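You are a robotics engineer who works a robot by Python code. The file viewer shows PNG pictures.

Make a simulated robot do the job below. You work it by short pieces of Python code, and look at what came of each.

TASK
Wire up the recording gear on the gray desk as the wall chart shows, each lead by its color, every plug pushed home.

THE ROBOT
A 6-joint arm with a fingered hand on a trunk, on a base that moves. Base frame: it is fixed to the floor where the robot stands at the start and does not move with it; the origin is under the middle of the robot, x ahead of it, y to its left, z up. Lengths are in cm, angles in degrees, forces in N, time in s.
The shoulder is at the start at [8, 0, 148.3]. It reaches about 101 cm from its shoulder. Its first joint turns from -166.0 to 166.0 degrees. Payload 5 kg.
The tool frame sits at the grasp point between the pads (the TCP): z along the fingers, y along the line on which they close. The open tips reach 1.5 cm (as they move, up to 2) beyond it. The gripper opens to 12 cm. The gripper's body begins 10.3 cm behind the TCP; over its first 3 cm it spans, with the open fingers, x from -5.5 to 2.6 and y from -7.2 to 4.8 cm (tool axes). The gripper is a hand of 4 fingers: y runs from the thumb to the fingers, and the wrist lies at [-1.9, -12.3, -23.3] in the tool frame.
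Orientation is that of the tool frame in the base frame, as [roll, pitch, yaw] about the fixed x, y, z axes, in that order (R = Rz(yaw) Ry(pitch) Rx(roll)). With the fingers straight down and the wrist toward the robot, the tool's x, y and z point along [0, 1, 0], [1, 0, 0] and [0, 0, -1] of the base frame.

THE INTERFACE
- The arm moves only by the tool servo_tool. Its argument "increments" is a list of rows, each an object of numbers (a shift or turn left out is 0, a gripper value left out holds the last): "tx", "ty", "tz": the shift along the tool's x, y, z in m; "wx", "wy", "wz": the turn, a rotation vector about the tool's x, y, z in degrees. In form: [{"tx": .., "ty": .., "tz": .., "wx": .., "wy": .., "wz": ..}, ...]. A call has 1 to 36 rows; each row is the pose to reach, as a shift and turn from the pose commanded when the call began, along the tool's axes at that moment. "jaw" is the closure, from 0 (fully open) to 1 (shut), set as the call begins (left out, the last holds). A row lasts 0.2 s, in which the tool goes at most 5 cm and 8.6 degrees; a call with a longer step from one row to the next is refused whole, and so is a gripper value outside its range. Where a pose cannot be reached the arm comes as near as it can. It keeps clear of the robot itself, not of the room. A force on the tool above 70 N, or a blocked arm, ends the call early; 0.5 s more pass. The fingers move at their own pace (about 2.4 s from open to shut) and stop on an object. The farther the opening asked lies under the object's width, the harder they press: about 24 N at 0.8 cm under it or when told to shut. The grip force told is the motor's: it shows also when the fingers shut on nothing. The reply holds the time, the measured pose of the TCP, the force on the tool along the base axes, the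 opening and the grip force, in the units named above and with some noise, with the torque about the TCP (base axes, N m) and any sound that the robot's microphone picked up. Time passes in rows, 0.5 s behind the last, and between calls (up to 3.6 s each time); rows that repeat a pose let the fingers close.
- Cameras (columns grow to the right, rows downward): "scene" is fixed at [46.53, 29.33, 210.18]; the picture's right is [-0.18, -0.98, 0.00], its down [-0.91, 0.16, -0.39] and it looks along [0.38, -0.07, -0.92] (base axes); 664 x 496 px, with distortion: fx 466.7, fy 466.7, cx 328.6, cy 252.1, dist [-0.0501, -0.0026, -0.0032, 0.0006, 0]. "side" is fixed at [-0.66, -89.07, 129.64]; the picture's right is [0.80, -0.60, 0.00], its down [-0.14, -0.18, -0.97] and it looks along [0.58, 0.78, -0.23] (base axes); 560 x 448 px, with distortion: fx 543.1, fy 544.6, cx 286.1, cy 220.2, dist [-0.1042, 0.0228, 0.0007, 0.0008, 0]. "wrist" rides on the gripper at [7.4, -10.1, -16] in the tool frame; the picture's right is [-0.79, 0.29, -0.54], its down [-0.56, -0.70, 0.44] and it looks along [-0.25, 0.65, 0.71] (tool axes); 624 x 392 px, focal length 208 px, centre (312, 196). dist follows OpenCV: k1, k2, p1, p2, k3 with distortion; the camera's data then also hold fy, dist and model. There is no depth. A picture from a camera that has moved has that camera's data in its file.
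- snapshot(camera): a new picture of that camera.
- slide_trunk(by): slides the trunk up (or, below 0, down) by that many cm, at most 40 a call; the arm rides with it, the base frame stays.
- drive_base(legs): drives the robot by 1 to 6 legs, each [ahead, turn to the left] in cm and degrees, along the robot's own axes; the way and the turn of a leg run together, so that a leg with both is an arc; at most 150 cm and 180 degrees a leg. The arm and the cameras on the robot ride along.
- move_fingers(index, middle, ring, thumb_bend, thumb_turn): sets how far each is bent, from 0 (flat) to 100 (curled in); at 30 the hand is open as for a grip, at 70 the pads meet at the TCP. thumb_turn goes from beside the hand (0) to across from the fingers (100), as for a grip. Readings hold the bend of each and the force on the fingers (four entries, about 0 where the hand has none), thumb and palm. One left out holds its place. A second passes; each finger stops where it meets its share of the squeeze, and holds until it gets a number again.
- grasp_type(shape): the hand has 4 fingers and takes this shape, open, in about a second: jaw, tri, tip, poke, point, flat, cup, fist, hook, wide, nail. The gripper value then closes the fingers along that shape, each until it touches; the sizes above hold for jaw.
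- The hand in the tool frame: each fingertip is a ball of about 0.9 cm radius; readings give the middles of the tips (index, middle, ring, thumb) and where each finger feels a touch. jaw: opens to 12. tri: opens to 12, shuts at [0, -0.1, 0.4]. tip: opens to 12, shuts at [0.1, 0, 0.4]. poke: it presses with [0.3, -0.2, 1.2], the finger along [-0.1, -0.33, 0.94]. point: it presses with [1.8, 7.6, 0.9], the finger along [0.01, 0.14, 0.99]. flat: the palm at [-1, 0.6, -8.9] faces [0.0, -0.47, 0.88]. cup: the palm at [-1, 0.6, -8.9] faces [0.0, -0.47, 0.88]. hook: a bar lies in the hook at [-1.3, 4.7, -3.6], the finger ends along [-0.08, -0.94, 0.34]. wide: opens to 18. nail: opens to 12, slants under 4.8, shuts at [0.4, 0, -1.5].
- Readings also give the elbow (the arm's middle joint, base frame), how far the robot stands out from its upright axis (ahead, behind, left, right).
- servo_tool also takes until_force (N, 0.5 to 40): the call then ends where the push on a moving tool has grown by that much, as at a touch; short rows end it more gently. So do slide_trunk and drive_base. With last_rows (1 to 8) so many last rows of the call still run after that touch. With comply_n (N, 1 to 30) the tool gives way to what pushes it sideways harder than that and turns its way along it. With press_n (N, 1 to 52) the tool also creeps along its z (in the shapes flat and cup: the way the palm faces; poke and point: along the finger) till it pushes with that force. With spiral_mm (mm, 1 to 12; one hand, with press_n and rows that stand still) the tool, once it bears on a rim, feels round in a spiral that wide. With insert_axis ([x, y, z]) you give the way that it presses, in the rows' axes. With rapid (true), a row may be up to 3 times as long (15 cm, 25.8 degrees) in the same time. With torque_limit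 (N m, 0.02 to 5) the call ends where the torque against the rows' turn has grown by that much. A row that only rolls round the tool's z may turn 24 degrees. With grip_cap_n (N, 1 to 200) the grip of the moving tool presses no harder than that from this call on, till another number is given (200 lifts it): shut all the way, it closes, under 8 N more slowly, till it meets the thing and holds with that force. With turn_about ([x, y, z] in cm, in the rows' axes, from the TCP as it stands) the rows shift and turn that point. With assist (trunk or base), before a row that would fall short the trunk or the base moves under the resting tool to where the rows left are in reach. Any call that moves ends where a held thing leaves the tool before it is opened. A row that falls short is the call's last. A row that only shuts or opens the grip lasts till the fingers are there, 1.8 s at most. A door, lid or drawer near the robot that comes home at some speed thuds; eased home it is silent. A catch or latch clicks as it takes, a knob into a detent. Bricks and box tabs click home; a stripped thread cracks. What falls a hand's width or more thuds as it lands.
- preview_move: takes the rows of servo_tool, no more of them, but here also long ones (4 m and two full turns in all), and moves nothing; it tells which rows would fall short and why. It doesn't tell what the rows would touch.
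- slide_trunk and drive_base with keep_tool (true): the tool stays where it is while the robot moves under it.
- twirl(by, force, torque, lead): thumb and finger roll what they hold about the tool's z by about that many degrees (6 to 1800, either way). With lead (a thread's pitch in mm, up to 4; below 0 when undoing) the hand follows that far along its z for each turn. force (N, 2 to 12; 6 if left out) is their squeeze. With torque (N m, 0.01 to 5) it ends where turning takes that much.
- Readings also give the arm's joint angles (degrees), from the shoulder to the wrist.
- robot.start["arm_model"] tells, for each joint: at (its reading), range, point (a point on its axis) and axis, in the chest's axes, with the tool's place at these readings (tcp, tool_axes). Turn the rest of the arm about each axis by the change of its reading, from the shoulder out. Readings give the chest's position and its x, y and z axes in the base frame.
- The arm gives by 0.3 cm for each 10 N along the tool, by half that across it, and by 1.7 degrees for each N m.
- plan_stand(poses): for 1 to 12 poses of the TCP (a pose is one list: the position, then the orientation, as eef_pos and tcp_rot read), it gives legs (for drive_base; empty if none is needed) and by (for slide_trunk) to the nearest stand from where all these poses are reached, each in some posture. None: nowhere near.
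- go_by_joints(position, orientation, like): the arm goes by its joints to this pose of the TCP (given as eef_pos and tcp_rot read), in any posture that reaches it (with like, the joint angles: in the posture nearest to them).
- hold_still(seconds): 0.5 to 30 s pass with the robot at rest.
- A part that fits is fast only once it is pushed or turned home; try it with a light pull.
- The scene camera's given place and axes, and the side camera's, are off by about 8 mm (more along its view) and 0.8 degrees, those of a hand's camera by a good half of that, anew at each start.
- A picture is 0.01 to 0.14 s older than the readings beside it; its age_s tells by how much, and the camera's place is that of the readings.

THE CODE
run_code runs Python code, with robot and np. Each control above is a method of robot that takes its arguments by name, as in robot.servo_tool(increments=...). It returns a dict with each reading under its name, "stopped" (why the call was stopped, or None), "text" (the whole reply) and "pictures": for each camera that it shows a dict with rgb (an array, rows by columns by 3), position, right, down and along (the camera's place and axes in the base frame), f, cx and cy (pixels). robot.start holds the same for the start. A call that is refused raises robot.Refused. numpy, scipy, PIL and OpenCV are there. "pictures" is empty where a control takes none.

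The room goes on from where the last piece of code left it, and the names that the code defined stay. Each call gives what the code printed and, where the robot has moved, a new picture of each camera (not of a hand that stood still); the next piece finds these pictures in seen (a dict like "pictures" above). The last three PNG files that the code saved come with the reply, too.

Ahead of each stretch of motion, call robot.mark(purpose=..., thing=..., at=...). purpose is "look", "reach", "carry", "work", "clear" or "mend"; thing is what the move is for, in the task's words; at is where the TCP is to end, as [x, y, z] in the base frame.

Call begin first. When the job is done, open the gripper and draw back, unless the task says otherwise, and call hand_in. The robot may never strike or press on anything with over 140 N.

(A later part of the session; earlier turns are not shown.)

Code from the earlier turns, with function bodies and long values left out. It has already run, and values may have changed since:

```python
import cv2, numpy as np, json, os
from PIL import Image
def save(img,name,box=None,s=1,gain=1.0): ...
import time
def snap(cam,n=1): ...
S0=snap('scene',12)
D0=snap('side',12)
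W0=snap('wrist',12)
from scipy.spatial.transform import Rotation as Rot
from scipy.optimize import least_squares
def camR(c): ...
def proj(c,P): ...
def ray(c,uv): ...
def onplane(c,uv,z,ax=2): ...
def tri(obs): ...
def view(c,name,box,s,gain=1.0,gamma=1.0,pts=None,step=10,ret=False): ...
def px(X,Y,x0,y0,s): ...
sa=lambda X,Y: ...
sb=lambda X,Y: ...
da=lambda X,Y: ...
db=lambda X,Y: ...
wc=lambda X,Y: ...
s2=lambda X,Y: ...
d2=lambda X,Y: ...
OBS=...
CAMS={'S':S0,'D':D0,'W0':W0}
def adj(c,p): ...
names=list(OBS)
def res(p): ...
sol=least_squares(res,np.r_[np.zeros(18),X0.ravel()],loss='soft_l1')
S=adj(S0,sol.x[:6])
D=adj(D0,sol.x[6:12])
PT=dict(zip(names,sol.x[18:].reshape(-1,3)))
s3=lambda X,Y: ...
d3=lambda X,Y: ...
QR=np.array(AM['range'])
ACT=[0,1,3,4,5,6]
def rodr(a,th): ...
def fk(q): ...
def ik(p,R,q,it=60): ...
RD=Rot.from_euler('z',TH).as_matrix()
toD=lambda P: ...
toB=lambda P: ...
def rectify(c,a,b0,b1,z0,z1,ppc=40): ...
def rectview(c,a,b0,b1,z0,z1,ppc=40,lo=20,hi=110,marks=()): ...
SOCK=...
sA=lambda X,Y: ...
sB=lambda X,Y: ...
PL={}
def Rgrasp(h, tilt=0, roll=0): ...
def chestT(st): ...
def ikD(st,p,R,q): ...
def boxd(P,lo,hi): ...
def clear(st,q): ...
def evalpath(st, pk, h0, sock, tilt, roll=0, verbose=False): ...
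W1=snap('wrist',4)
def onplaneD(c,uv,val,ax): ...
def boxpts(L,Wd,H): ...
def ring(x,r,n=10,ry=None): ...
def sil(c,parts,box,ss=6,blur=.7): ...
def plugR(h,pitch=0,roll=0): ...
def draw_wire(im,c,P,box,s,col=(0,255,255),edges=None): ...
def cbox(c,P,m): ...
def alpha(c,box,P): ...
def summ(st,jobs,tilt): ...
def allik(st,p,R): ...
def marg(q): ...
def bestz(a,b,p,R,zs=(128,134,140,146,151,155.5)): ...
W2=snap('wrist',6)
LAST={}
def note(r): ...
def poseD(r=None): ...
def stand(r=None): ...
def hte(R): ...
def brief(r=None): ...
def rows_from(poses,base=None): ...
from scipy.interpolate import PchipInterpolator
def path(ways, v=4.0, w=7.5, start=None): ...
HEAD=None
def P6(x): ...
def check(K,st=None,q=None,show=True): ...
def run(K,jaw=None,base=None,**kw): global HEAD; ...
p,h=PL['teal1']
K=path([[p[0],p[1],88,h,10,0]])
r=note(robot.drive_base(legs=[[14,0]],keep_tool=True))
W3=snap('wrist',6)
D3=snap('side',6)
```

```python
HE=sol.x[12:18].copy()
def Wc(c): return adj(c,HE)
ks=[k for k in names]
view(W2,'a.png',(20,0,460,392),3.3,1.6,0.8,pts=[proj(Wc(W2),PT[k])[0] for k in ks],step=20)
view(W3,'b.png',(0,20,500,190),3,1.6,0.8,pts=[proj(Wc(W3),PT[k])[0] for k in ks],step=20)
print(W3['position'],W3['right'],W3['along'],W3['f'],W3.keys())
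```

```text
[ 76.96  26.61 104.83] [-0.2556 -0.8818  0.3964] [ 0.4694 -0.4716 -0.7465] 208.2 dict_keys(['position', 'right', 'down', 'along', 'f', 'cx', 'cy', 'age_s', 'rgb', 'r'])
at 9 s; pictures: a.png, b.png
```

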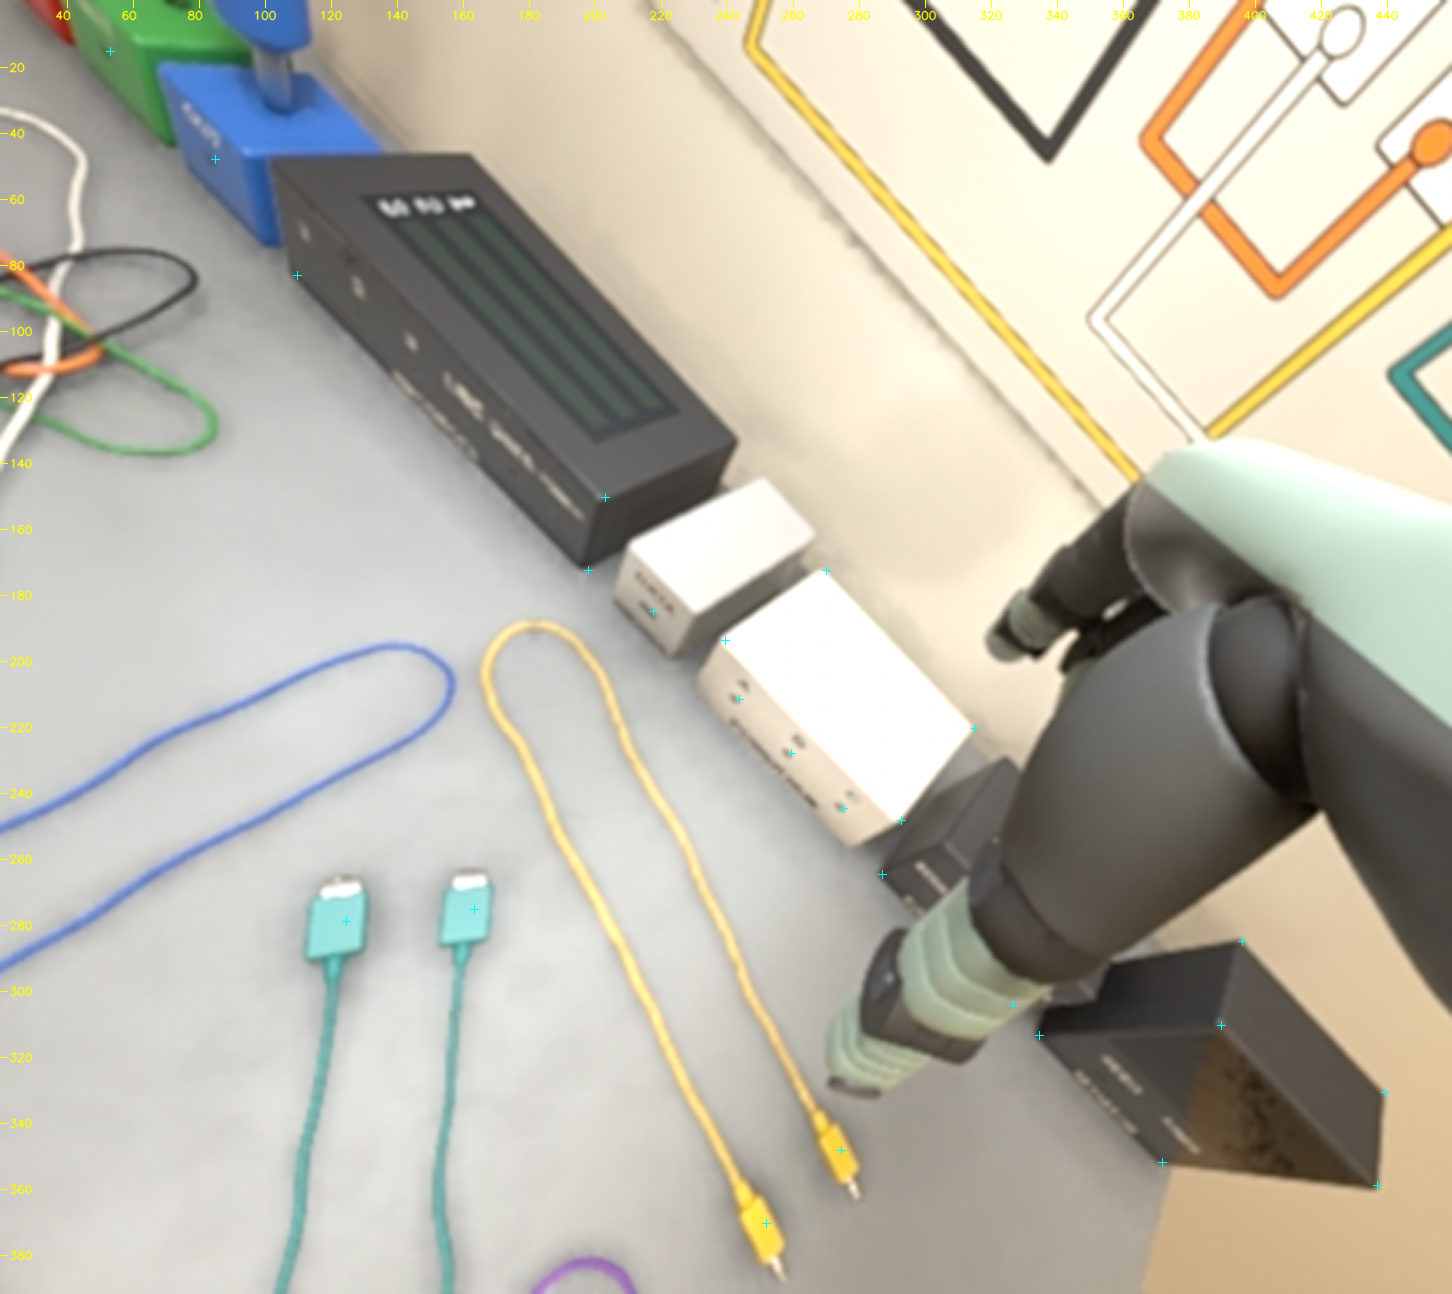

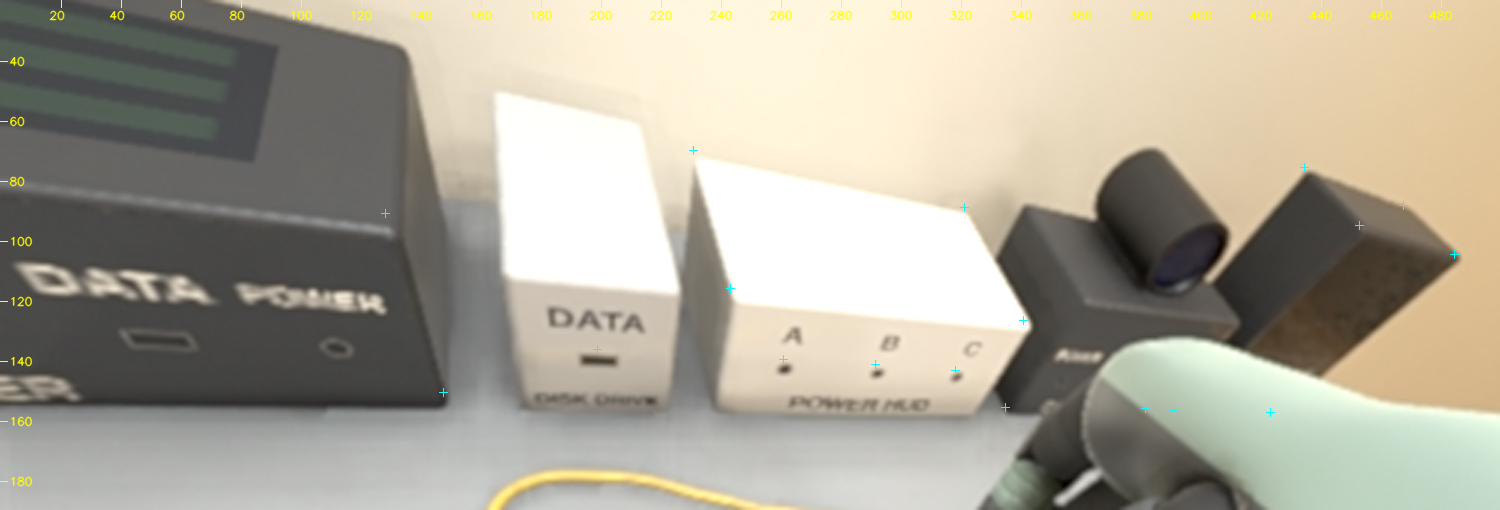

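```python
w3=lambda X,Y:('W3',px(X,Y,0,20,3)); w3z=lambda X,Y:('W3',px(X,Y,180,130,5)); w2=lambda X,Y:('W2',px(X,Y,20,0,3.3))
add={'disk':[w3z(98,51),w2(647,609)],'hubA':[w3z(407,65),w2(734,698)],'hubB':[w3z(562,72),w2(788,753)],'hubC':[w3z(694,78),w2(839,807)],
'hubTFL':[w3(733,301),w2(719,638)],'hubTFR':[w3(1032,326),w2(899,821)],'hubTBL':[w3(696,157),w2(822,570)],'hubTBR':[w3(966,211),w2(973,727)],
'recBFR':[w3(447,407),w2(583,569)],'recTFR':[w3(396,235),w2(601,497)],'recBFL':[w2(291,273)],'monTBL':[w3(1307,169),w2(1241,941)],'monTFR':[w3(1461,258),w2(1379,1190)],
'monTFL':[w3(1362,231),w2(1218,1026)],'monTBR':[w2(1385,1094)],'monBFR':[w2(1160,1163)],'monBFL':[w2(1037,1035)],'camBFL':[w2(880,874)],
'teal1':[w2(466,916)],'teal2':[w2(336,926),w3z(450,899)],'yel1':[w2(838,1152)],'yel2':[w2(762,1228)]}
for k,v in add.items(): OBS[k]+=v
def sideobs(b,z): return ('D',proj(D,toB([101.5,b,z]))[0])
OBS['recP']=[w3(336,348),sideobs(25.15,83.42)]; OBS['recD']=[w3(160,340),sideobs(29.5,83.35)]
CAMS.update(W2=W2,W3=W3)
def BA(verbose=True,fixfirst=False):
    global S,D,HE,PT,names,BAP
    names=list(OBS); wn=[c for c in CAMS if c[0]=='W']
    X0=np.array([PT[k] if k in PT else tri([(CAMS[c],uv) for c,uv in OBS[k]])[0] for k in names])
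    idx={c:[(i,uv) for i,k in enumerate(names) for cc,uv in OBS[k] if cc==c] for c in CAMS}
    wt=np.array([0.3 if (k in SOCK) else 0.8 for k in names])
    I={c:np.array([i for i,_ in v],int) for c,v in idx.items()}; U={c:np.array([u for _,u in v]) for c,v in idx.items()}
    n0=18+6*len(wn); sk=[i for i,k in enumerate(names) if k in SOCK]
    def cams(p):
        cs={'S':adj(S0,p[0:6]),'D':adj(D0,p[6:12])}
        for j,c in enumerate(wn): cs[c]=adj(adj(CAMS[c],p[12:18]),p[18+6*j:24+6*j])
        return cs
    def res(p):
        cs=cams(p); X=p[n0:].reshape(-1,3); r=[]
        for c in CAMS:
            if len(I[c]): r.append(((proj(cs[c],X[I[c]])-U[c])/wt[I[c]][:,None]).ravel())
        sg=np.array([.45,.45,.8,.5,.5,.5]*2+[.3,.3,.4,.35,.35,.35]+[.03,.03,.03,.06,.06,.06]*len(wn)); r.append(p[:n0]/sg)
        Z=X[sk]; r.append((Z[:,2]-Z[:,2].mean())/.02)
        A=np.c_[np.ones(len(Z)),Z[:,1]]; r.append((Z[:,0]-A@np.linalg.lstsq(A,Z[:,0],rcond=None)[0])/.03)
        return np.concatenate(r)
    p0=np.r_[BAP[:18],np.zeros(n0-18),X0.ravel()]
    so=least_squares(res,p0,loss='soft_l1'); BAP=so.x; cs=cams(so.x); S,D=cs['S'],cs['D']; HE=so.x[12:18].copy()
    PT=dict(zip(names,so.x[n0:].reshape(-1,3)))
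    cov=np.linalg.inv(so.jac.T@so.jac); sd=np.sqrt(np.diag(cov))
    if verbose:
        print(so.x[:18].reshape(3,6).round(2)); print('sd HE',sd[12:18].round(2))
        for c in CAMS:
            if len(I[c]): print(c,np.sqrt(np.mean((proj(cs[c],so.x[n0:].reshape(-1,3)[I[c]])-U[c])**2)).round(2),end='; ')
        print()
        for i in sk: print(names[i],toD(PT[names[i]]).round(2),sd[n0+3*i:n0+3*i+3].round(2))
BAP=sol.x
BA()
for k in ['teal1','teal2','yel1','yel2','recBFR','monBFL','camBFL','monBFR']: print(k,toD(PT[k]).round(2))
```

```text
[[-0.28  0.41 -0.39  0.33  1.33 -0.09]
 [-0.03 -0.35  0.91  0.29  0.32 -0.15]
 [-0.03  0.32  0.19 -0.14  0.25  0.08]]
sd HE [0.18 0.19 0.32 0.14 0.14 0.11]
S 0.25; D 0.24; W0 0.45; W2 0.28; W3 0.22; 
hubA [100.86   9.38  83.18] [0.13 0.12 0.42]
hubB [100.88   4.39  83.19] [0.13 0.13 0.42]
hubC [100.89  -0.59  83.18] [0.13 0.13 0.42]
disk [100.83  17.32  83.18] [0.13 0.11 0.42]
micR [100.67  72.07  83.18] [0.22 0.25 0.42]
micG [100.69  63.69  83.18] [0.2  0.22 0.42]
micB [100.71  55.14  83.18] [0.18 0.19 0.42]
recP [100.81  25.49  83.18] [0.14 0.1  0.42]
recD [100.79  29.65  83.18] [0.14 0.11 0.42]
teal1 [83.39  9.49 80.4 ]
teal2 [79.76 12.86 80.42]
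yel1 [ 87.34 -14.13  80.58]
yel2 [ 82.59 -12.7   80.58]
recBFR [101.04  22.88  80.03]
monBFL [101.19 -22.72  80.08]
camBFL [101.16  -6.28  79.98]
monBFR [101.24 -36.3   79.93]
at 9 s; pictures: none, as the robot has not moved
```

```python
p=toD(PT['teal1']); h=50.5
robot.mark(purpose='reach',thing='teal lead, first plug',at=toB([p[0],p[1],81.3]).round(1).tolist())
r=note(robot.grasp_type(shape='tip')); brief()
def tcp_for(pt,h,tilt,roll=0,off=(0.1,0,0.4)):
    return np.array(pt)-Rgrasp(h,tilt,roll)@np.array(off)
t0=tcp_for([p[0],p[1],83.6],h,20)
K=path([[*t0,h,20,0]],v=0.8,w=2); check(K)
r=run(K,jaw=0.72)
W4=snap('wrist',6); D4=snap('side',6); S4=snap('scene',4)
view(D4,'a.png',(255,215,345,300),10,1.6,0.8)
view(W4,'b.png',(220,170,380,320),6,1.5,0.8)
print(LAST['fingertips'],LAST['bend'])
```

```text
t=9.7 p=[84.3   9.43 87.71] htr=[50.2 10.1  0. ] F=[ 0.2 -0.5 -0.9] T=[-0.01  0.01 -0.02] w=11.12 g=0.1 ff=[0.0, 0.0, 0.0, 0.0, 0.0, 0.0] tips=[-0.04, 6.57, 0.42],[0.08, -6.9, 0.4] q=[  9.  -2. 104. -21. -70.  52.] stop=None
   > stops so far: 1
rows 7 maxerr 0.0 margins [150.  59.  44. 143.  47. 119.] clear 15.4 qend [ 14.  -7. 100. -14. -54.  53.]
t=11.8 p=[83.32  9.22 84.03] htr=[50.3 19.8 -0.1] F=[ 0.5 -0.1  0.5] T=[0.05 0.01 0.03] w=3.53 g=0.1 ff=[0.0, 0.0, 0.0, 0.1, 0.0, 0.1] tips=[0.06, 2.25, 0.33],[0.01, -2.44, 0.29] q=[ 14.  -8. 100. -14. -54.  53.] stop=None
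   > joints allow a turn about the tool's z of: [130.0, -200.0]
   > stops so far: 1
[[0.06, 2.25, 0.33], [-1.18, -0.42, -5.66], [-3.29, -0.8, -6.57], [0.01, -2.44, 0.29]] [60.0, 93.0, 96.0, 58.0, 100.0]
at 12 s; pictures: scene, wrist, side, a.png, b.png
```

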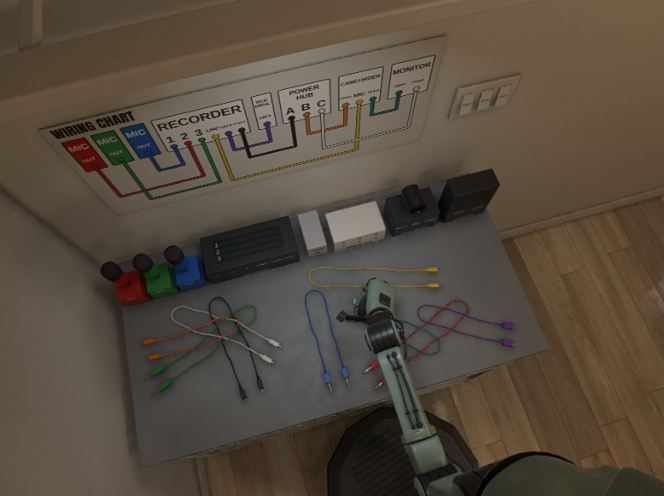

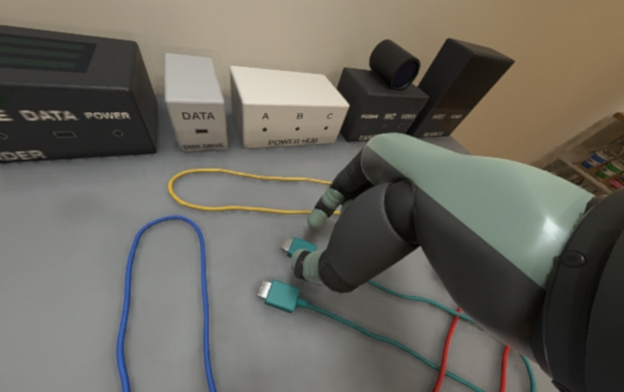

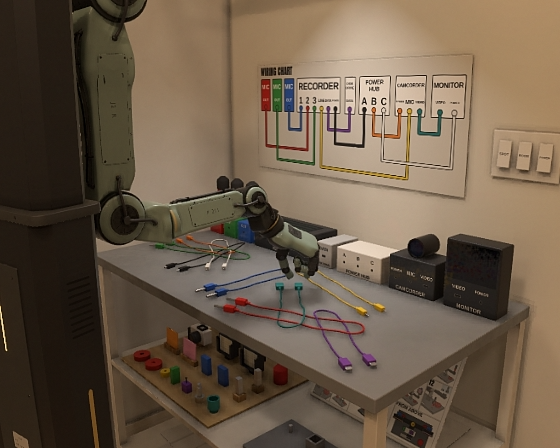

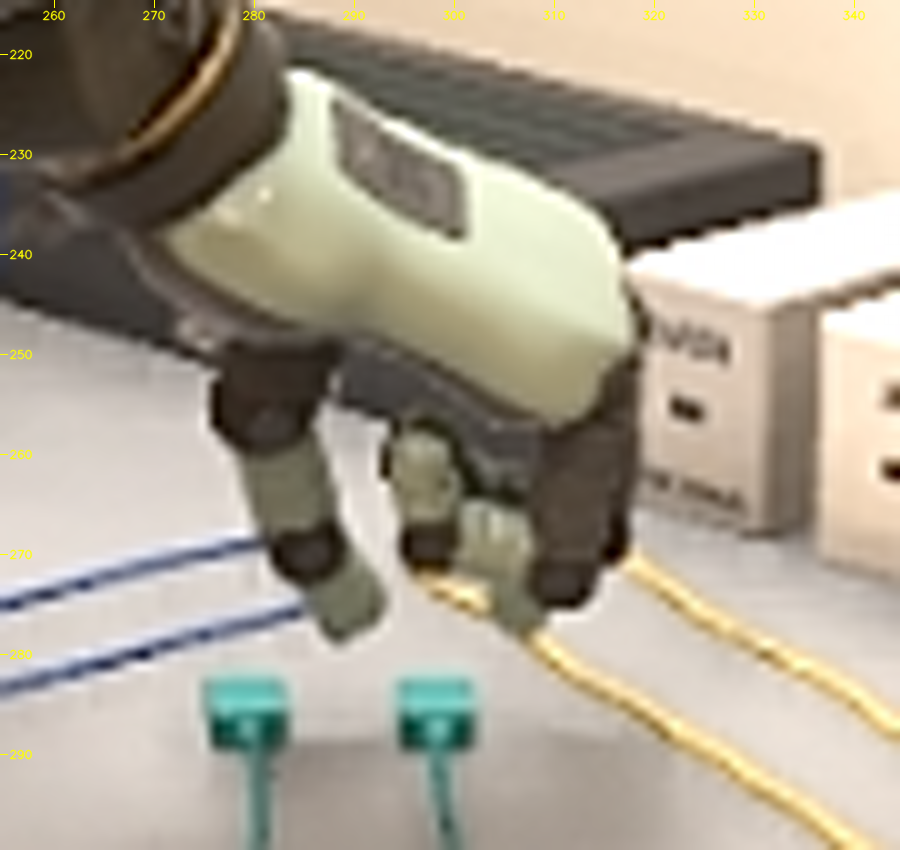

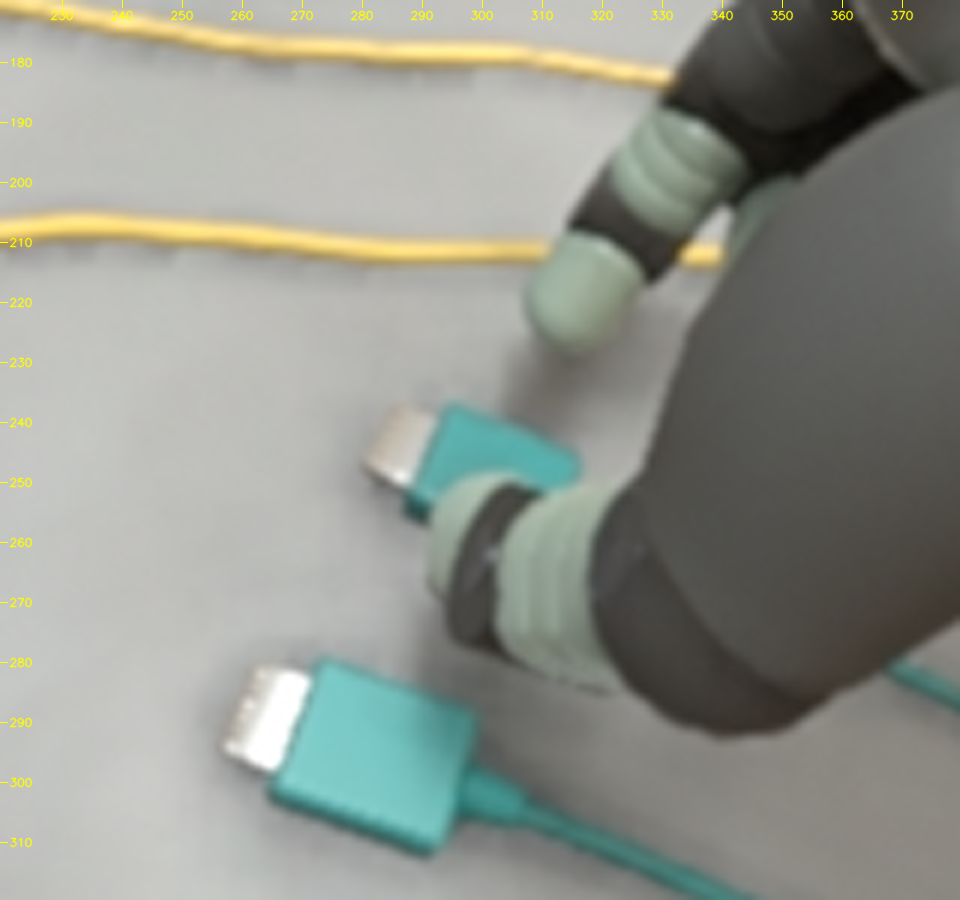

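```python
def sock_center(c,PD,half=(1.1,0.75),rng=0.45,ppc=30):
    a,b,z=PD; hb=half[0]+rng; hz=half[1]+rng
    im=rectify(c,a,b+hb,b-hb,z-hz,z+hz,ppc).mean(2); im=cv2.GaussianBlur(im,(0,0),1.5)
    nb=int(half[0]*ppc); nz=int(half[1]*ppc); cy,cx=int(round(hz*ppc)),int(round(hb*ppc)); R_=int(rng*ppc)-1
    yy,xx=np.mgrid[-nz:nz+1,-nb:nb+1]; wgt=np.clip(1.3-np.sqrt((yy/nz)**2+(xx/nb)**2)*1.3,0,1); A=np.c_[np.ones(yy.size),yy.ravel(),xx.ravel()]; Aw=A*wgt.ravel()[:,None]; Pi=np.linalg.pinv(Aw)
    sc=np.zeros((2*R_+1,2*R_+1))
    for i in range(-R_,R_+1):
        for j in range(-R_,R_+1):
            q=im[cy+i-nz:cy+i+nz+1,cx+j-nb:cx+j+nb+1].ravel()*wgt.ravel(); q=q-Aw@(Pi@q)
            sc[i+R_,j+R_]=(q*q[::-1]).sum()
    i,j=np.unravel_index(sc.argmax(),sc.shape)
    bb=b+hb-(cx+j-R_)/ppc; zz=z+hz-(cy+i-R_)/ppc
    return np.array([a,bb,zz])
def sockD(k):
    if k in PT: return toD(PT[k])
    ks=[x for x in SOCK if x in PT]; X=np.array([toD(PT[x]) for x in ks]); b0=np.array([SOCK[x] for x in ks])
    return np.array([np.polyval(np.polyfit(b0,X[:,i],1),SOCK[k]) for i in range(3)])
def sock_tiles(c,ks,cs=None):
    T=[]
    for i,k in enumerate(ks):
        a,b,z=sockD(k); im=rectify(c,a,b+1.6,b-1.6,z-1.2,z+1.2,50); lo,hi=np.percentile(im,[0.2,99.8]); im=np.ascontiguousarray(np.clip((im-lo)/(hi-lo)*255,0,255).astype(np.uint8))[:120,:160].copy()
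        cv2.drawMarker(im,(80,60),(0,255,255),cv2.MARKER_CROSS,9,1); cv2.putText(im,k,(2,12),0,.45,(255,255,0),1)
        if cs is not None: cv2.drawMarker(im,(int(round(80+(b-cs[i][1])*50)),int(round(60+(z-cs[i][2])*50))),(255,0,0),cv2.MARKER_TILTED_CROSS,9,1)
        T.append(im)
    return T
def grid(T,n,name):
    T=T+[np.zeros_like(T[0])]*(-len(T)%n); Image.fromarray(np.vstack([np.hstack(T[i:i+n]) for i in range(0,len(T),n)])).save(name)
HALF=lambda k:(1.4,.8) if k in('camV','monV','recD','disk') else (.85,.85)
T=[];FOUND={}
for cn,c,ks in [('W4',Wc(W4),['recL','recD','recP','disk','hubA','hubB','hubC','camP','camM']),('W3',Wc(W3),['recD','recP','disk','hubA','hubB','hubC']),('W0',Wc(W0),['disk','hubA','hubB','hubC']),('D',D,list(SOCK))]:
    cs=[sock_center(c,sockD(k),HALF(k)) for k in ks]; T+=sock_tiles(c,ks,cs)
    for k,x in zip(ks,cs): FOUND[cn,k]=proj(c,toB(x))[0]
grid(T,9,'a.png')
pt,Rt=poseD(W4['r']) if 'eef_pos' in W4['r'] else poseD()
print(proj(Wc(W4),toB(pt+Rt@np.array(LAST['fingertips'][0]))),px(577,300,220,170,6))
```

```text
[[318.25172045 219.04892963]] [315.75       219.58333333]
at 12 s; pictures: a.png
```

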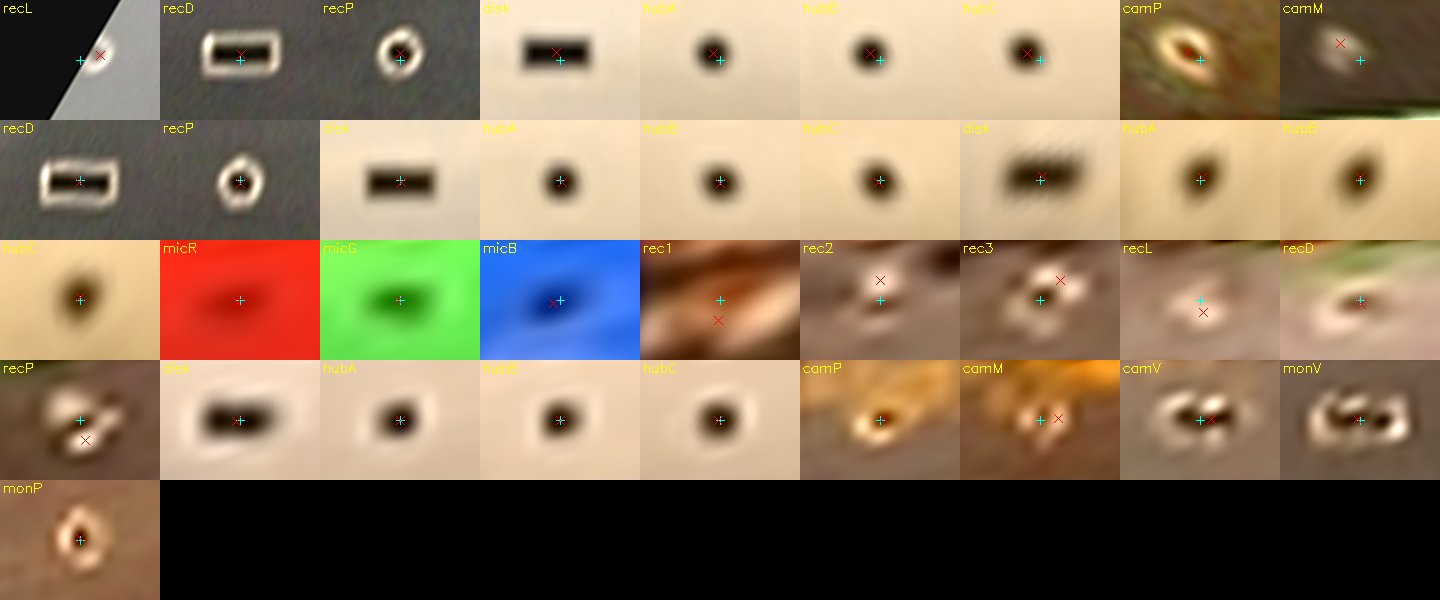

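```python
CAMS['W4']=W4
def setobs(k,cn,uv):
    OBS[k]=[(c,u) for c,u in OBS.get(k,[]) if c!=cn]+[(cn,np.array(uv))]
for (cn,k),uv in FOUND.items():
    if cn in('W4','W3','W0') and k in('recD','recP','disk','hubA','hubB','hubC'): setobs(k,cn,uv)
    if cn=='D' and k in('disk','hubA','hubB','hubC','micR','micG','micB'): setobs(k,cn,uv)
for k in ('camP','camM'):
    setobs(k,'W4',FOUND['W4',k]); setobs(k,'D',sideobs(SOCK[k],83.3)[1])
BA()
def tool_of(c):
    # nominal tool pose from the picture's own camera pose
    Rn=np.array([W0['right'],W0['down'],W0['along']]); R0=Rot.from_euler('xyz',robot.start['tcp_rot'],degrees=True).as_matrix()
    Rct=camR(W0)@R0; pct=R0.T@(W0['position']-np.array(robot.start['eef_pos']))
    Rt=camR(c).T@Rct; return toD(c['position']-Rt@pct),RD.T@Rt
def balls(c,tips,box,s,gain=1.5):
    cc=Wc(c); pt,Rt=tool_of(c); im=view(c,'',box,s,gain,.8,ret=True)
    for t in tips:
        P=toB(pt+Rt@np.array(t)); uv=(proj(cc,P)[0]-box[:2]+.5)*s-.5; rr=0.9*cc['f']/((P-cc['position'])@cc['along'])*s
        cv2.circle(im,(int(uv[0]),int(uv[1])),int(rr),(255,0,255),1,cv2.LINE_AA)
    return im
print(tool_of(W4)[0],poseD()[0])
i1=balls(W4,[[0.06,2.25,0.33],[0.01,-2.44,0.29]],(280,190,350,290),7)
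i2=balls(W3,[[0.32,2.58,-1.39],[0.3,-2.73,-1.7]],(280,190,350,290),7)
i3=balls(W2,[[0.0,-7.02,0.27]],(255,250,325,350),7)
Image.fromarray(np.hstack([i1,i2,i3])).save('a.png')
```

```text
[[-0.41  0.61 -0.69  0.17  1.27 -0.02]
 [-0.02 -0.54  0.93  0.19  0.33 -0.08]
 [ 0.14  0.15 -0.2  -0.19  0.13  0.08]]
sd HE [0.16 0.16 0.27 0.14 0.13 0.11]
S 0.26; D 0.36; W0 0.43; W2 0.3; W3 0.24; W4 0.18; 
hubA [100.88   9.36  83.67] [0.13 0.11 0.32]
hubB [100.91   4.39  83.67] [0.13 0.12 0.32]
hubC [100.92  -0.58  83.67] [0.13 0.13 0.32]
disk [100.83  17.32  83.67] [0.13 0.1  0.32]
micR [100.52  71.93  83.68] [0.22 0.25 0.32]
micG [100.57  63.58  83.68] [0.2  0.21 0.32]
micB [100.61  55.04  83.68] [0.19 0.19 0.32]
recP [100.79  25.45  83.67] [0.14 0.1  0.32]
recD [100.76  29.62  83.67] [0.14 0.1  0.32]
camP [101.01  -8.55  83.68] [0.14 0.17 0.32]
camM [101.06 -13.19  83.68] [0.15 0.2  0.32]
[83.34215198  9.2275825  83.9749523 ] [83.32215744  9.21797592 84.03      ]
at 12 s; pictures: a.png
```

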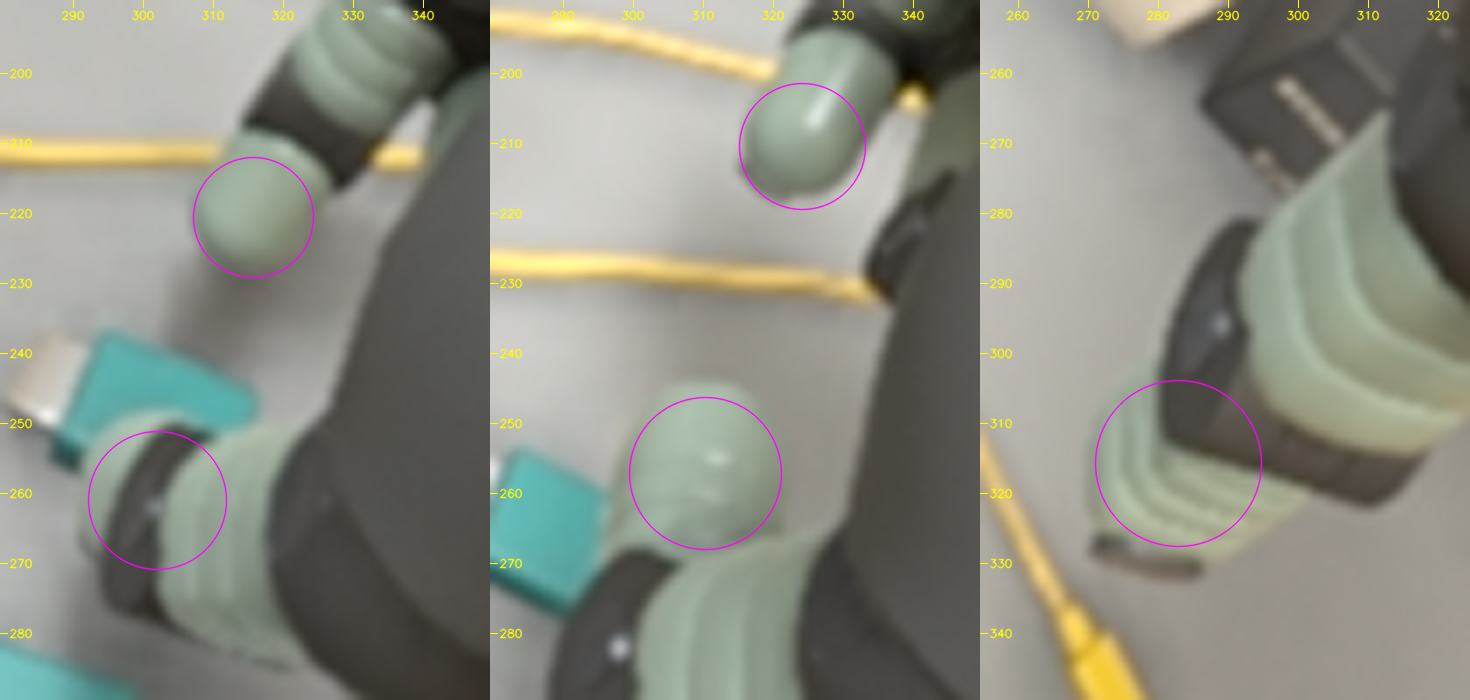

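```python
CAMS['W1']=W1
def fixedpt(c,t):
    pt,Rt=tool_of(c); return toB(pt+Rt@np.array(t))
KNOWN=[('W4',fixedpt(W4,[0.06,2.25,0.33]),(315.75,219.3),.6),('W3',fixedpt(W3,[0.32,2.58,-1.39]),(324.0,209.0),.7),('W3',fixedpt(W3,[0.3,-2.73,-1.7]),(310,255.3),1.),
('D',fixedpt(W4,[0.01,-2.44,0.29]),(289.2,275.2),.6),('D',fixedpt(W3,[0.3,-2.73,-1.7]),(290.8,253),.6),('D',fixedpt(W1,[0.01,6.31,0.55]),(372.5,214.3),.8),('D',fixedpt(W1,[0.0,-7.02,0.27]),(313.5,225),.9),('S',fixedpt(W1,[0.01,6.31,0.55]),(551.2,298.3),1.)]
DESKZ=None
def BA(verbose=True):
    global S,D,HE,PT,names,BAP
    names=list(OBS); wn=[c for c in CAMS if c[0]=='W']
    X0=np.array([PT[k] if k in PT else toB(sockD(k)) for k in names])
    idx={c:[(i,uv) for i,k in enumerate(names) for cc,uv in OBS[k] if cc==c] for c in CAMS}
    wt=np.array([0.3 if (k in SOCK) else 0.8 for k in names])
    I={c:np.array([i for i,_ in v],int) for c,v in idx.items()}; U={c:np.array([u for _,u in v]) for c,v in idx.items()}
    n0=18+6*len(wn); sk=[i for i,k in enumerate(names) if k in SOCK]; bot=[i for i,k in enumerate(names) if k[3:5]=='BF']
    def cams(p):
        cs={'S':adj(S0,p[0:6]),'D':adj(D0,p[6:12])}
        for j,c in enumerate(wn): cs[c]=adj(adj(CAMS[c],p[12:18]),p[18+6*j:24+6*j])
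        return cs
    def res(p):
        cs=cams(p); X=p[n0:].reshape(-1,3); r=[]
        for c in CAMS:
            if len(I[c]): r.append(((proj(cs[c],X[I[c]])-U[c])/wt[I[c]][:,None]).ravel())
        for c,P,uv,s in KNOWN: r.append((proj(cs[c],P)[0]-uv)/s)
        sg=np.array([.45,.45,.8,.5,.5,.5]*2+[.3,.3,.4,.35,.35,.35]+[.03,.03,.03,.06,.06,.06]*len(wn)); r.append(p[:n0]/sg)
        Z=X[sk]; r.append((Z[:,2]-Z[:,2].mean())/.02)
        A=np.c_[np.ones(len(Z)),Z[:,1]]; r.append((Z[:,0]-A@np.linalg.lstsq(A,Z[:,0],rcond=None)[0])/.03)
        if DESKZ is not None: r.append([(X[bot,2].mean()-DESKZ)/.08])
        return np.concatenate(r)
    p0=np.r_[BAP[:18],np.zeros(n0-18),X0.ravel()]
    so=least_squares(res,p0,loss='soft_l1'); BAP=so.x; cs=cams(so.x); S,D=cs['S'],cs['D']; HE=so.x[12:18].copy()
    PT=dict(zip(names,so.x[n0:].reshape(-1,3)))
    cov=np.linalg.inv(so.jac.T@so.jac); sd=np.sqrt(np.diag(cov))
    if verbose:
        print('HE',HE.round(2),'sd',sd[12:18].round(2),'bottom z',so.x[n0:].reshape(-1,3)[bot,2].mean().round(2))
        print(' '.join(f"{c}:{np.sqrt(np.mean((proj(cs[c],so.x[n0:].reshape(-1,3)[I[c]])-U[c])**2)):.2f}" for c in CAMS if len(I[c])))
        print('known',[(c,(proj(cs[c],P)[0]-uv).round(1).tolist()) for c,P,uv,s in KNOWN])
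        print(' '.join(f"{names[i]}{toD(PT[names[i]]).round(2)}" for i in sk),'sd',sd[n0+3*sk[0]:n0+3*sk[0]+3].round(2))
BA()
# plug types: body L,W,H ; pin length,width,height ; boot length, r0, r1
DIM={'teal':[2.6,2.0,1.0,.9,1.4,.45,1.0,.36,.22],'pur':[2.6,1.8,.9,1.0,1.2,.45,1.0,.34,.2],'yel':[2.6,1.1,1.0,1.3,.35,.35,1.0,.34,.2],'jack':[2.8,1.3,1.3,2.8,.63,.63,1.1,.4,.22],'dc':[2.6,1.2,1.1,.95,.55,.55,1.0,.36,.2]}
TYPE=lambda k:{'te':'teal','pu':'pur','ye':'yel','re':'jack','bl':'jack','gr':'jack','wh':'dc','bk':'dc','or':'dc'}[k[:2]]
FACES=[((0,1,3,2),(-1,0,0)),((4,5,7,6),(1,0,0)),((0,1,5,4),(0,-1,0)),((2,3,7,6),(0,1,0)),((0,2,6,4),(0,0,-1)),((1,3,7,5),(0,0,1))]
def plug_geom(x,dm):
    L,Wd,H,pl,pw,ph,bl,r0,r1=dm; R=plugR(*x[3:6]); T=lambda P:toB(np.array(x[:3])+P@R.T)
    if abs(pw-ph)<.05: pin=np.vstack([ring(L/2,pw/2),ring(L/2+pl-.1,pw/2),ring(L/2+pl,pw/2-.06)])
    else: pin=boxpts(pl,pw,ph)+[L/2+pl/2,0,0]
    return T(boxpts(L,Wd,H)),T(pin),T(np.vstack([ring(-L/2,r0),ring(-L/2-bl,r1)])),RD@R
def layers(c,x,dm,box,ss,extra=()):
    B,pin,boot,R=plug_geom(x,dm); cen=B.mean(0); lab=np.zeros(((box[3]-box[1])*ss,(box[2]-box[0])*ss),np.uint8)
    def fill(P,v):
        uv=(proj(c,P)-box[:2]+.5)*ss-.5; cv2.fillConvexPoly(lab,cv2.convexHull(np.round(uv*16).astype(np.int32)),v,cv2.LINE_8,4)
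    for P in extra: fill(P,6)
    vis=[(f,n) for f,n in FACES if (c['position']-B[list(f)].mean(0))@(R@n)>0]
    fr=any(n==(1,0,0) for f,n in vis); bk=any(n==(-1,0,0) for f,n in vis)
    if not fr: fill(pin,4)
    if not bk: fill(boot,5)
    for f,n in vis: fill(B[list(f)],1+int(np.abs(n).argmax()))
    if fr: fill(pin,4)
    if bk: fill(boot,5)
    h,w=box[3]-box[1],box[2]-box[0]
    return np.stack([cv2.GaussianBlur(cv2.resize((lab==v).astype(np.float32),(w,h),interpolation=cv2.INTER_AREA),(0,0),.75) for v in range(7)],-1)
def sphere(P,r):
    i=np.arange(60)+.5; ph=np.arccos(1-2*i/60); th=np.pi*(1+5**.5)*i; return P+r*np.c_[np.cos(th)*np.sin(ph),np.sin(th)*np.sin(ph),np.cos(ph)]
def handparts(c,tips):
    pt,Rt=tool_of(c); T=lambda v:toB(pt+Rt@np.array(v)); th=np.array(tips[3]); ix=np.array(tips[0])
    occ=[np.vstack([sphere(T(th),1.1),sphere(T(th+[.15,-1.1,-1.9]),1.3)]),np.vstack([sphere(T(th+[.15,-1.1,-1.9]),1.3),sphere(T([.7,th[1]*.6-2.9,-5.5]),1.65)]),np.vstack([sphere(T([.7,th[1]*.6-2.9,-5.5]),1.65),sphere(T([1,-4,-11]),2.1)])]
    return occ,[np.vstack([sphere(T(ix),.88),sphere(T(ix+[.15,.9,-1.6]),.95)])]
def prep(c,x,dm,tips=None,marg=4):
    cc=c if 'dist' in c else Wc(c)
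    B,pin,boot,R=plug_geom(x,dm); uv=proj(cc,np.vstack([B,pin,boot])); H,Wd=c['rgb'].shape[:2]
    box=np.array([max(int(uv[:,0].min())-marg-2,0),max(int(uv[:,1].min())-marg-2,0),min(int(uv[:,0].max())+marg+4,Wd),min(int(uv[:,1].max())+marg+4,H)])
    m=sil(cc,[B,pin,boot],box,2,0)>0.01; m=cv2.dilate(m.astype(np.uint8),cv2.getStructuringElement(cv2.MORPH_ELLIPSE,(2*marg+1,2*marg+1))).astype(np.float32); ex=()
    if tips is not None:
        occ,ex=handparts(c,tips); m*=1-(sil(cc,occ,box,2,0)>.01)
    return dict(c=cc,box=box,m=m,ex=ex,im=np.sqrt(np.maximum(c['rgb'][box[1]:box[3],box[0]:box[2]].astype(np.float32),0))*16)
def vres(v,x,dm):
    Ly=layers(v['c'],x,dm,v['box'],8,v['ex']); h,w=Ly.shape[:2]; yy,xx=np.mgrid[:h,:w]; k=v['m']>0
    A=np.concatenate([Ly,(Ly[...,0]*(yy/h-.5))[...,None],(Ly[...,0]*(xx/w-.5))[...,None]],-1)[k]; b=v['im'][k]
    co=np.linalg.solve(A.T@A+1e-3*np.eye(A.shape[1]),A.T@b); return (A@co-b).ravel()/12
def gn(fun,x0,steps,iters=12):
    x=np.array(x0,float); cost=lambda r:np.sum(2*(np.sqrt(1+r*r)-1)); r=fun(x); c0=cost(r); lam=1e-3
    for it in range(iters):
        J=np.array([(fun(x+np.eye(len(x))[i]*s)-fun(x-np.eye(len(x))[i]*s))/2 for i,s in enumerate(steps)]).T; w=1/np.sqrt(1+r*r)
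        Hh=J.T@(J*w[:,None]); g=J.T@(r*w); ok=False
        for t in range(5):
            d=-np.linalg.solve(Hh+lam*np.diag(np.diag(Hh))+1e-9*np.eye(len(x)),g)
            for k in (2,1):
                r2=fun(x+k*d*steps); c2=cost(r2)
                if c2<c0: ok=True; break
            if ok: x=x+k*d*steps; r=r2; c0=c2; lam/=3; break
            lam=lam*10+.01
        if not ok or np.abs(k*d).max()<.05: break
    return x,c0
def show_fit(vs,x,dm,size=300):
    T=[]
    for v in vs:
        b=v['box']; cx,cy=(b[0]+b[2])//2,(b[1]+b[3])//2; m=max(b[2]-b[0],b[3]-b[1])//2+2; H,Wd=v['c']['rgb'].shape[:2]
        x0=min(max(cx-m,0),Wd-2*m); y0=min(max(cy-m,0),H-2*m); box=(x0,y0,x0+2*m,y0+2*m); s=size/(2*m)
        im=view(v['c'],'',box,s,1.5,.8,ret=True,step=0); B,pin,boot,R=plug_geom(x,dm)
        ed=set()
        for f,n in FACES:
            if (v['c']['position']-B[list(f)].mean(0))@(R@n)>0:
                for i in range(4): ed.add((f[i],f[(i+1)%4]))
        draw_wire(im,v['c'],B,box,s,(255,0,255),list(ed))
        for P in (pin,boot):
            uv=(proj(v['c'],P)-box[:2]+.5)*s-.5; cv2.polylines(im,[cv2.convexHull(np.round(uv*16).astype(np.int32))],True,(0,255,255),1,cv2.LINE_AA,4)
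        T.append(im[:size,:size])
    return T
def fit_desk(x0,dm,views,free_dims=(),freez=False,zdesk=None):
    x=np.array(x0,float); dm=list(dm)
    for rep in range(2):
        vs=[prep(c,x,dm,t) for c,t in views]
        def un(p):
            d=list(dm)
            for j,i in enumerate(free_dims): d[i]=p[4+j]
            if abs(dm[4]-dm[5])<.05: d[5]=d[4]
            return np.array([p[0],p[1],p[3] if freez else zdesk+d[2]/2,p[2],0,0]),d
        fun=lambda p:np.concatenate([vres(v,*un(p)) for v in vs]+[[(p[3]-x[2])*.1]])
        p,c=gn(fun,np.r_[x[0],x[1],x[3],x[2],[dm[i] for i in free_dims]],np.r_[.04,.04,1.2,.04,[.05]*len(free_dims)])
        x,dm=un(p)
    return x,dm,vs
t=time.time()
tipsW4=[[0.06,2.25,0.33],0,0,[0.01,-2.44,0.29]]
x2,dm,vs=fit_desk([*toD(PT['teal2']),52.9,0,0],DIM['teal'],[(W4,tipsW4),(W3,None),(W2,None),(W0,None),(D,None)],free_dims=(0,1,2,3,4),freez=True); print(x2.round(2),np.round(dm,2),time.time()-t)
T=show_fit(vs,x2,dm); DIM['teal']=dm
x1,_,vs=fit_desk([*toD(PT['teal1']),50,0,0],dm,[(W4,tipsW4),(W2,None),(W0,None),(D,None),(S,None)],freez=True); print(x1.round(2)); T+=show_fit(vs,x1,dm)
grid(T,5,'a.png')
```

```text
HE [ 0.17  0.29 -0.19 -0.19  0.21  0.02] sd [0.07 0.08 0.12 0.12 0.11 0.1 ] bottom z 80.35
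S:0.24 D:0.37 W0:0.44 W2:0.29 W3:0.25 W4:0.19
known [('W4', [-0.3, -0.4]), ('W3', [0.3, 0.6]), ('W3', [0.5, 0.9]), ('D', [0.3, -0.2]), ('D', [-0.2, 0.2]), ('D', [-0.3, 0.9]), ('D', [0.0, -0.4]), ('S', [-0.1, 0.8])]
hubA[100.81   9.34  83.55] hubB[100.83   4.36  83.55] hubC[100.83  -0.61  83.54] disk[100.77  17.32  83.55] micR[100.52  72.    83.55] micG[100.56  63.64  83.55] micB[100.59  55.09  83.55] recP[100.74  25.48  83.55] recD[100.71  29.66  83.55] camP[100.91  -8.56  83.55] camM[100.95 -13.2   83.56] sd [0.08 0.07 0.11]
[79.74 12.88 80.61 52.98  0.    0.  ] [2.54 1.9  0.87 0.64 1.25 0.45 1.   0.36 0.22] 1.6262826919555664
[83.33  9.47 80.65 47.96  0.    0.  ]
at 12 s; pictures: a.png
```

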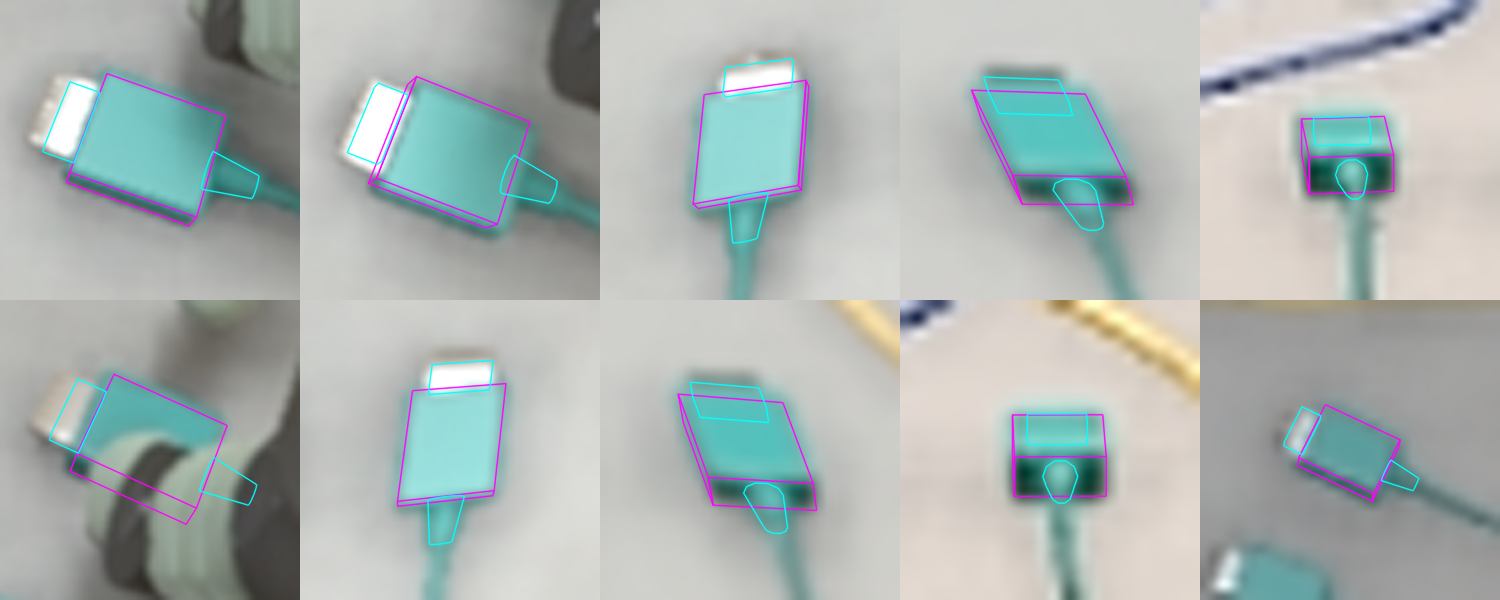

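```python
DIM['teal']=[2.55,1.9,.9,.85,1.28,.42,1.0,.33,.22]
h=49.0; g=x1[:2]-0.22*np.array([np.cos(np.radians(h)),np.sin(np.radians(h))])
OFF=(0.05,-0.05,0.35)
a1=tcp_for([*g,81.8],h,20,0,OFF); a2=tcp_for([*g,80.6],h,20,0,OFF)
K=np.vstack([path([[*a1,h,20,0]],v=.9),[[*(a1+(a2-a1)*f),h,20,0] for f in np.linspace(0,1,9)[1:]]])
robot.mark(purpose='reach',thing='teal lead, first plug',at=toB(tcp_for([*g,81.1],h,20)).round(1).tolist())
r=run(K,until_force=2.5)
def tipsD(r=None):
    r=r or LAST; p,R=poseD(r); return p+np.array([r['fingertips'][0],r['fingertips'][3]])@R.T
print(tipsD().round(2))
W5=snap('wrist',4); D5=snap('side',4)
Image.fromarray(np.hstack([view(W5,'',(265,200,345,280),8,1.5,.8,ret=True),view(D5,'',(275,255,315,295),16,1.5,.8,ret=True)])).save('a.png')
```

```text
t=14.4 p=[83.09  9.   81.69] htr=[49.4 20.4  0.2] F=[-0.  -0.4  1.3] T=[0.01 0.05 0.01] w=3.29 g=0.0 ff=[0.0, 0.0, 0.0, 0.1, 1.3, 0.0] tips=[0.1, 2.52, 0.49],[-0.05, -2.57, 0.4] q=[ 14.  -8.  96. -15. -50.  55.] stop=stopped in row 10: the force on the tool changed by as much as was asked; the commanded pose now lies on the row's line, as far along as the tool got
   > touch: [-, -, -, [-0.64, -2.82, 1.5]]
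   > joints allow a turn about the tool's z of: [130.0, -200.0]
   > stops so far: 1
   > stopped in row 10: the force on the tool changed by as much as was asked; the commanded pose now lies on the row's line, as far along as the tool got
[[85.18  7.56 81.26]
 [81.2  10.74 81.31]]
at 14 s; pictures: scene, wrist, side, a.png
```

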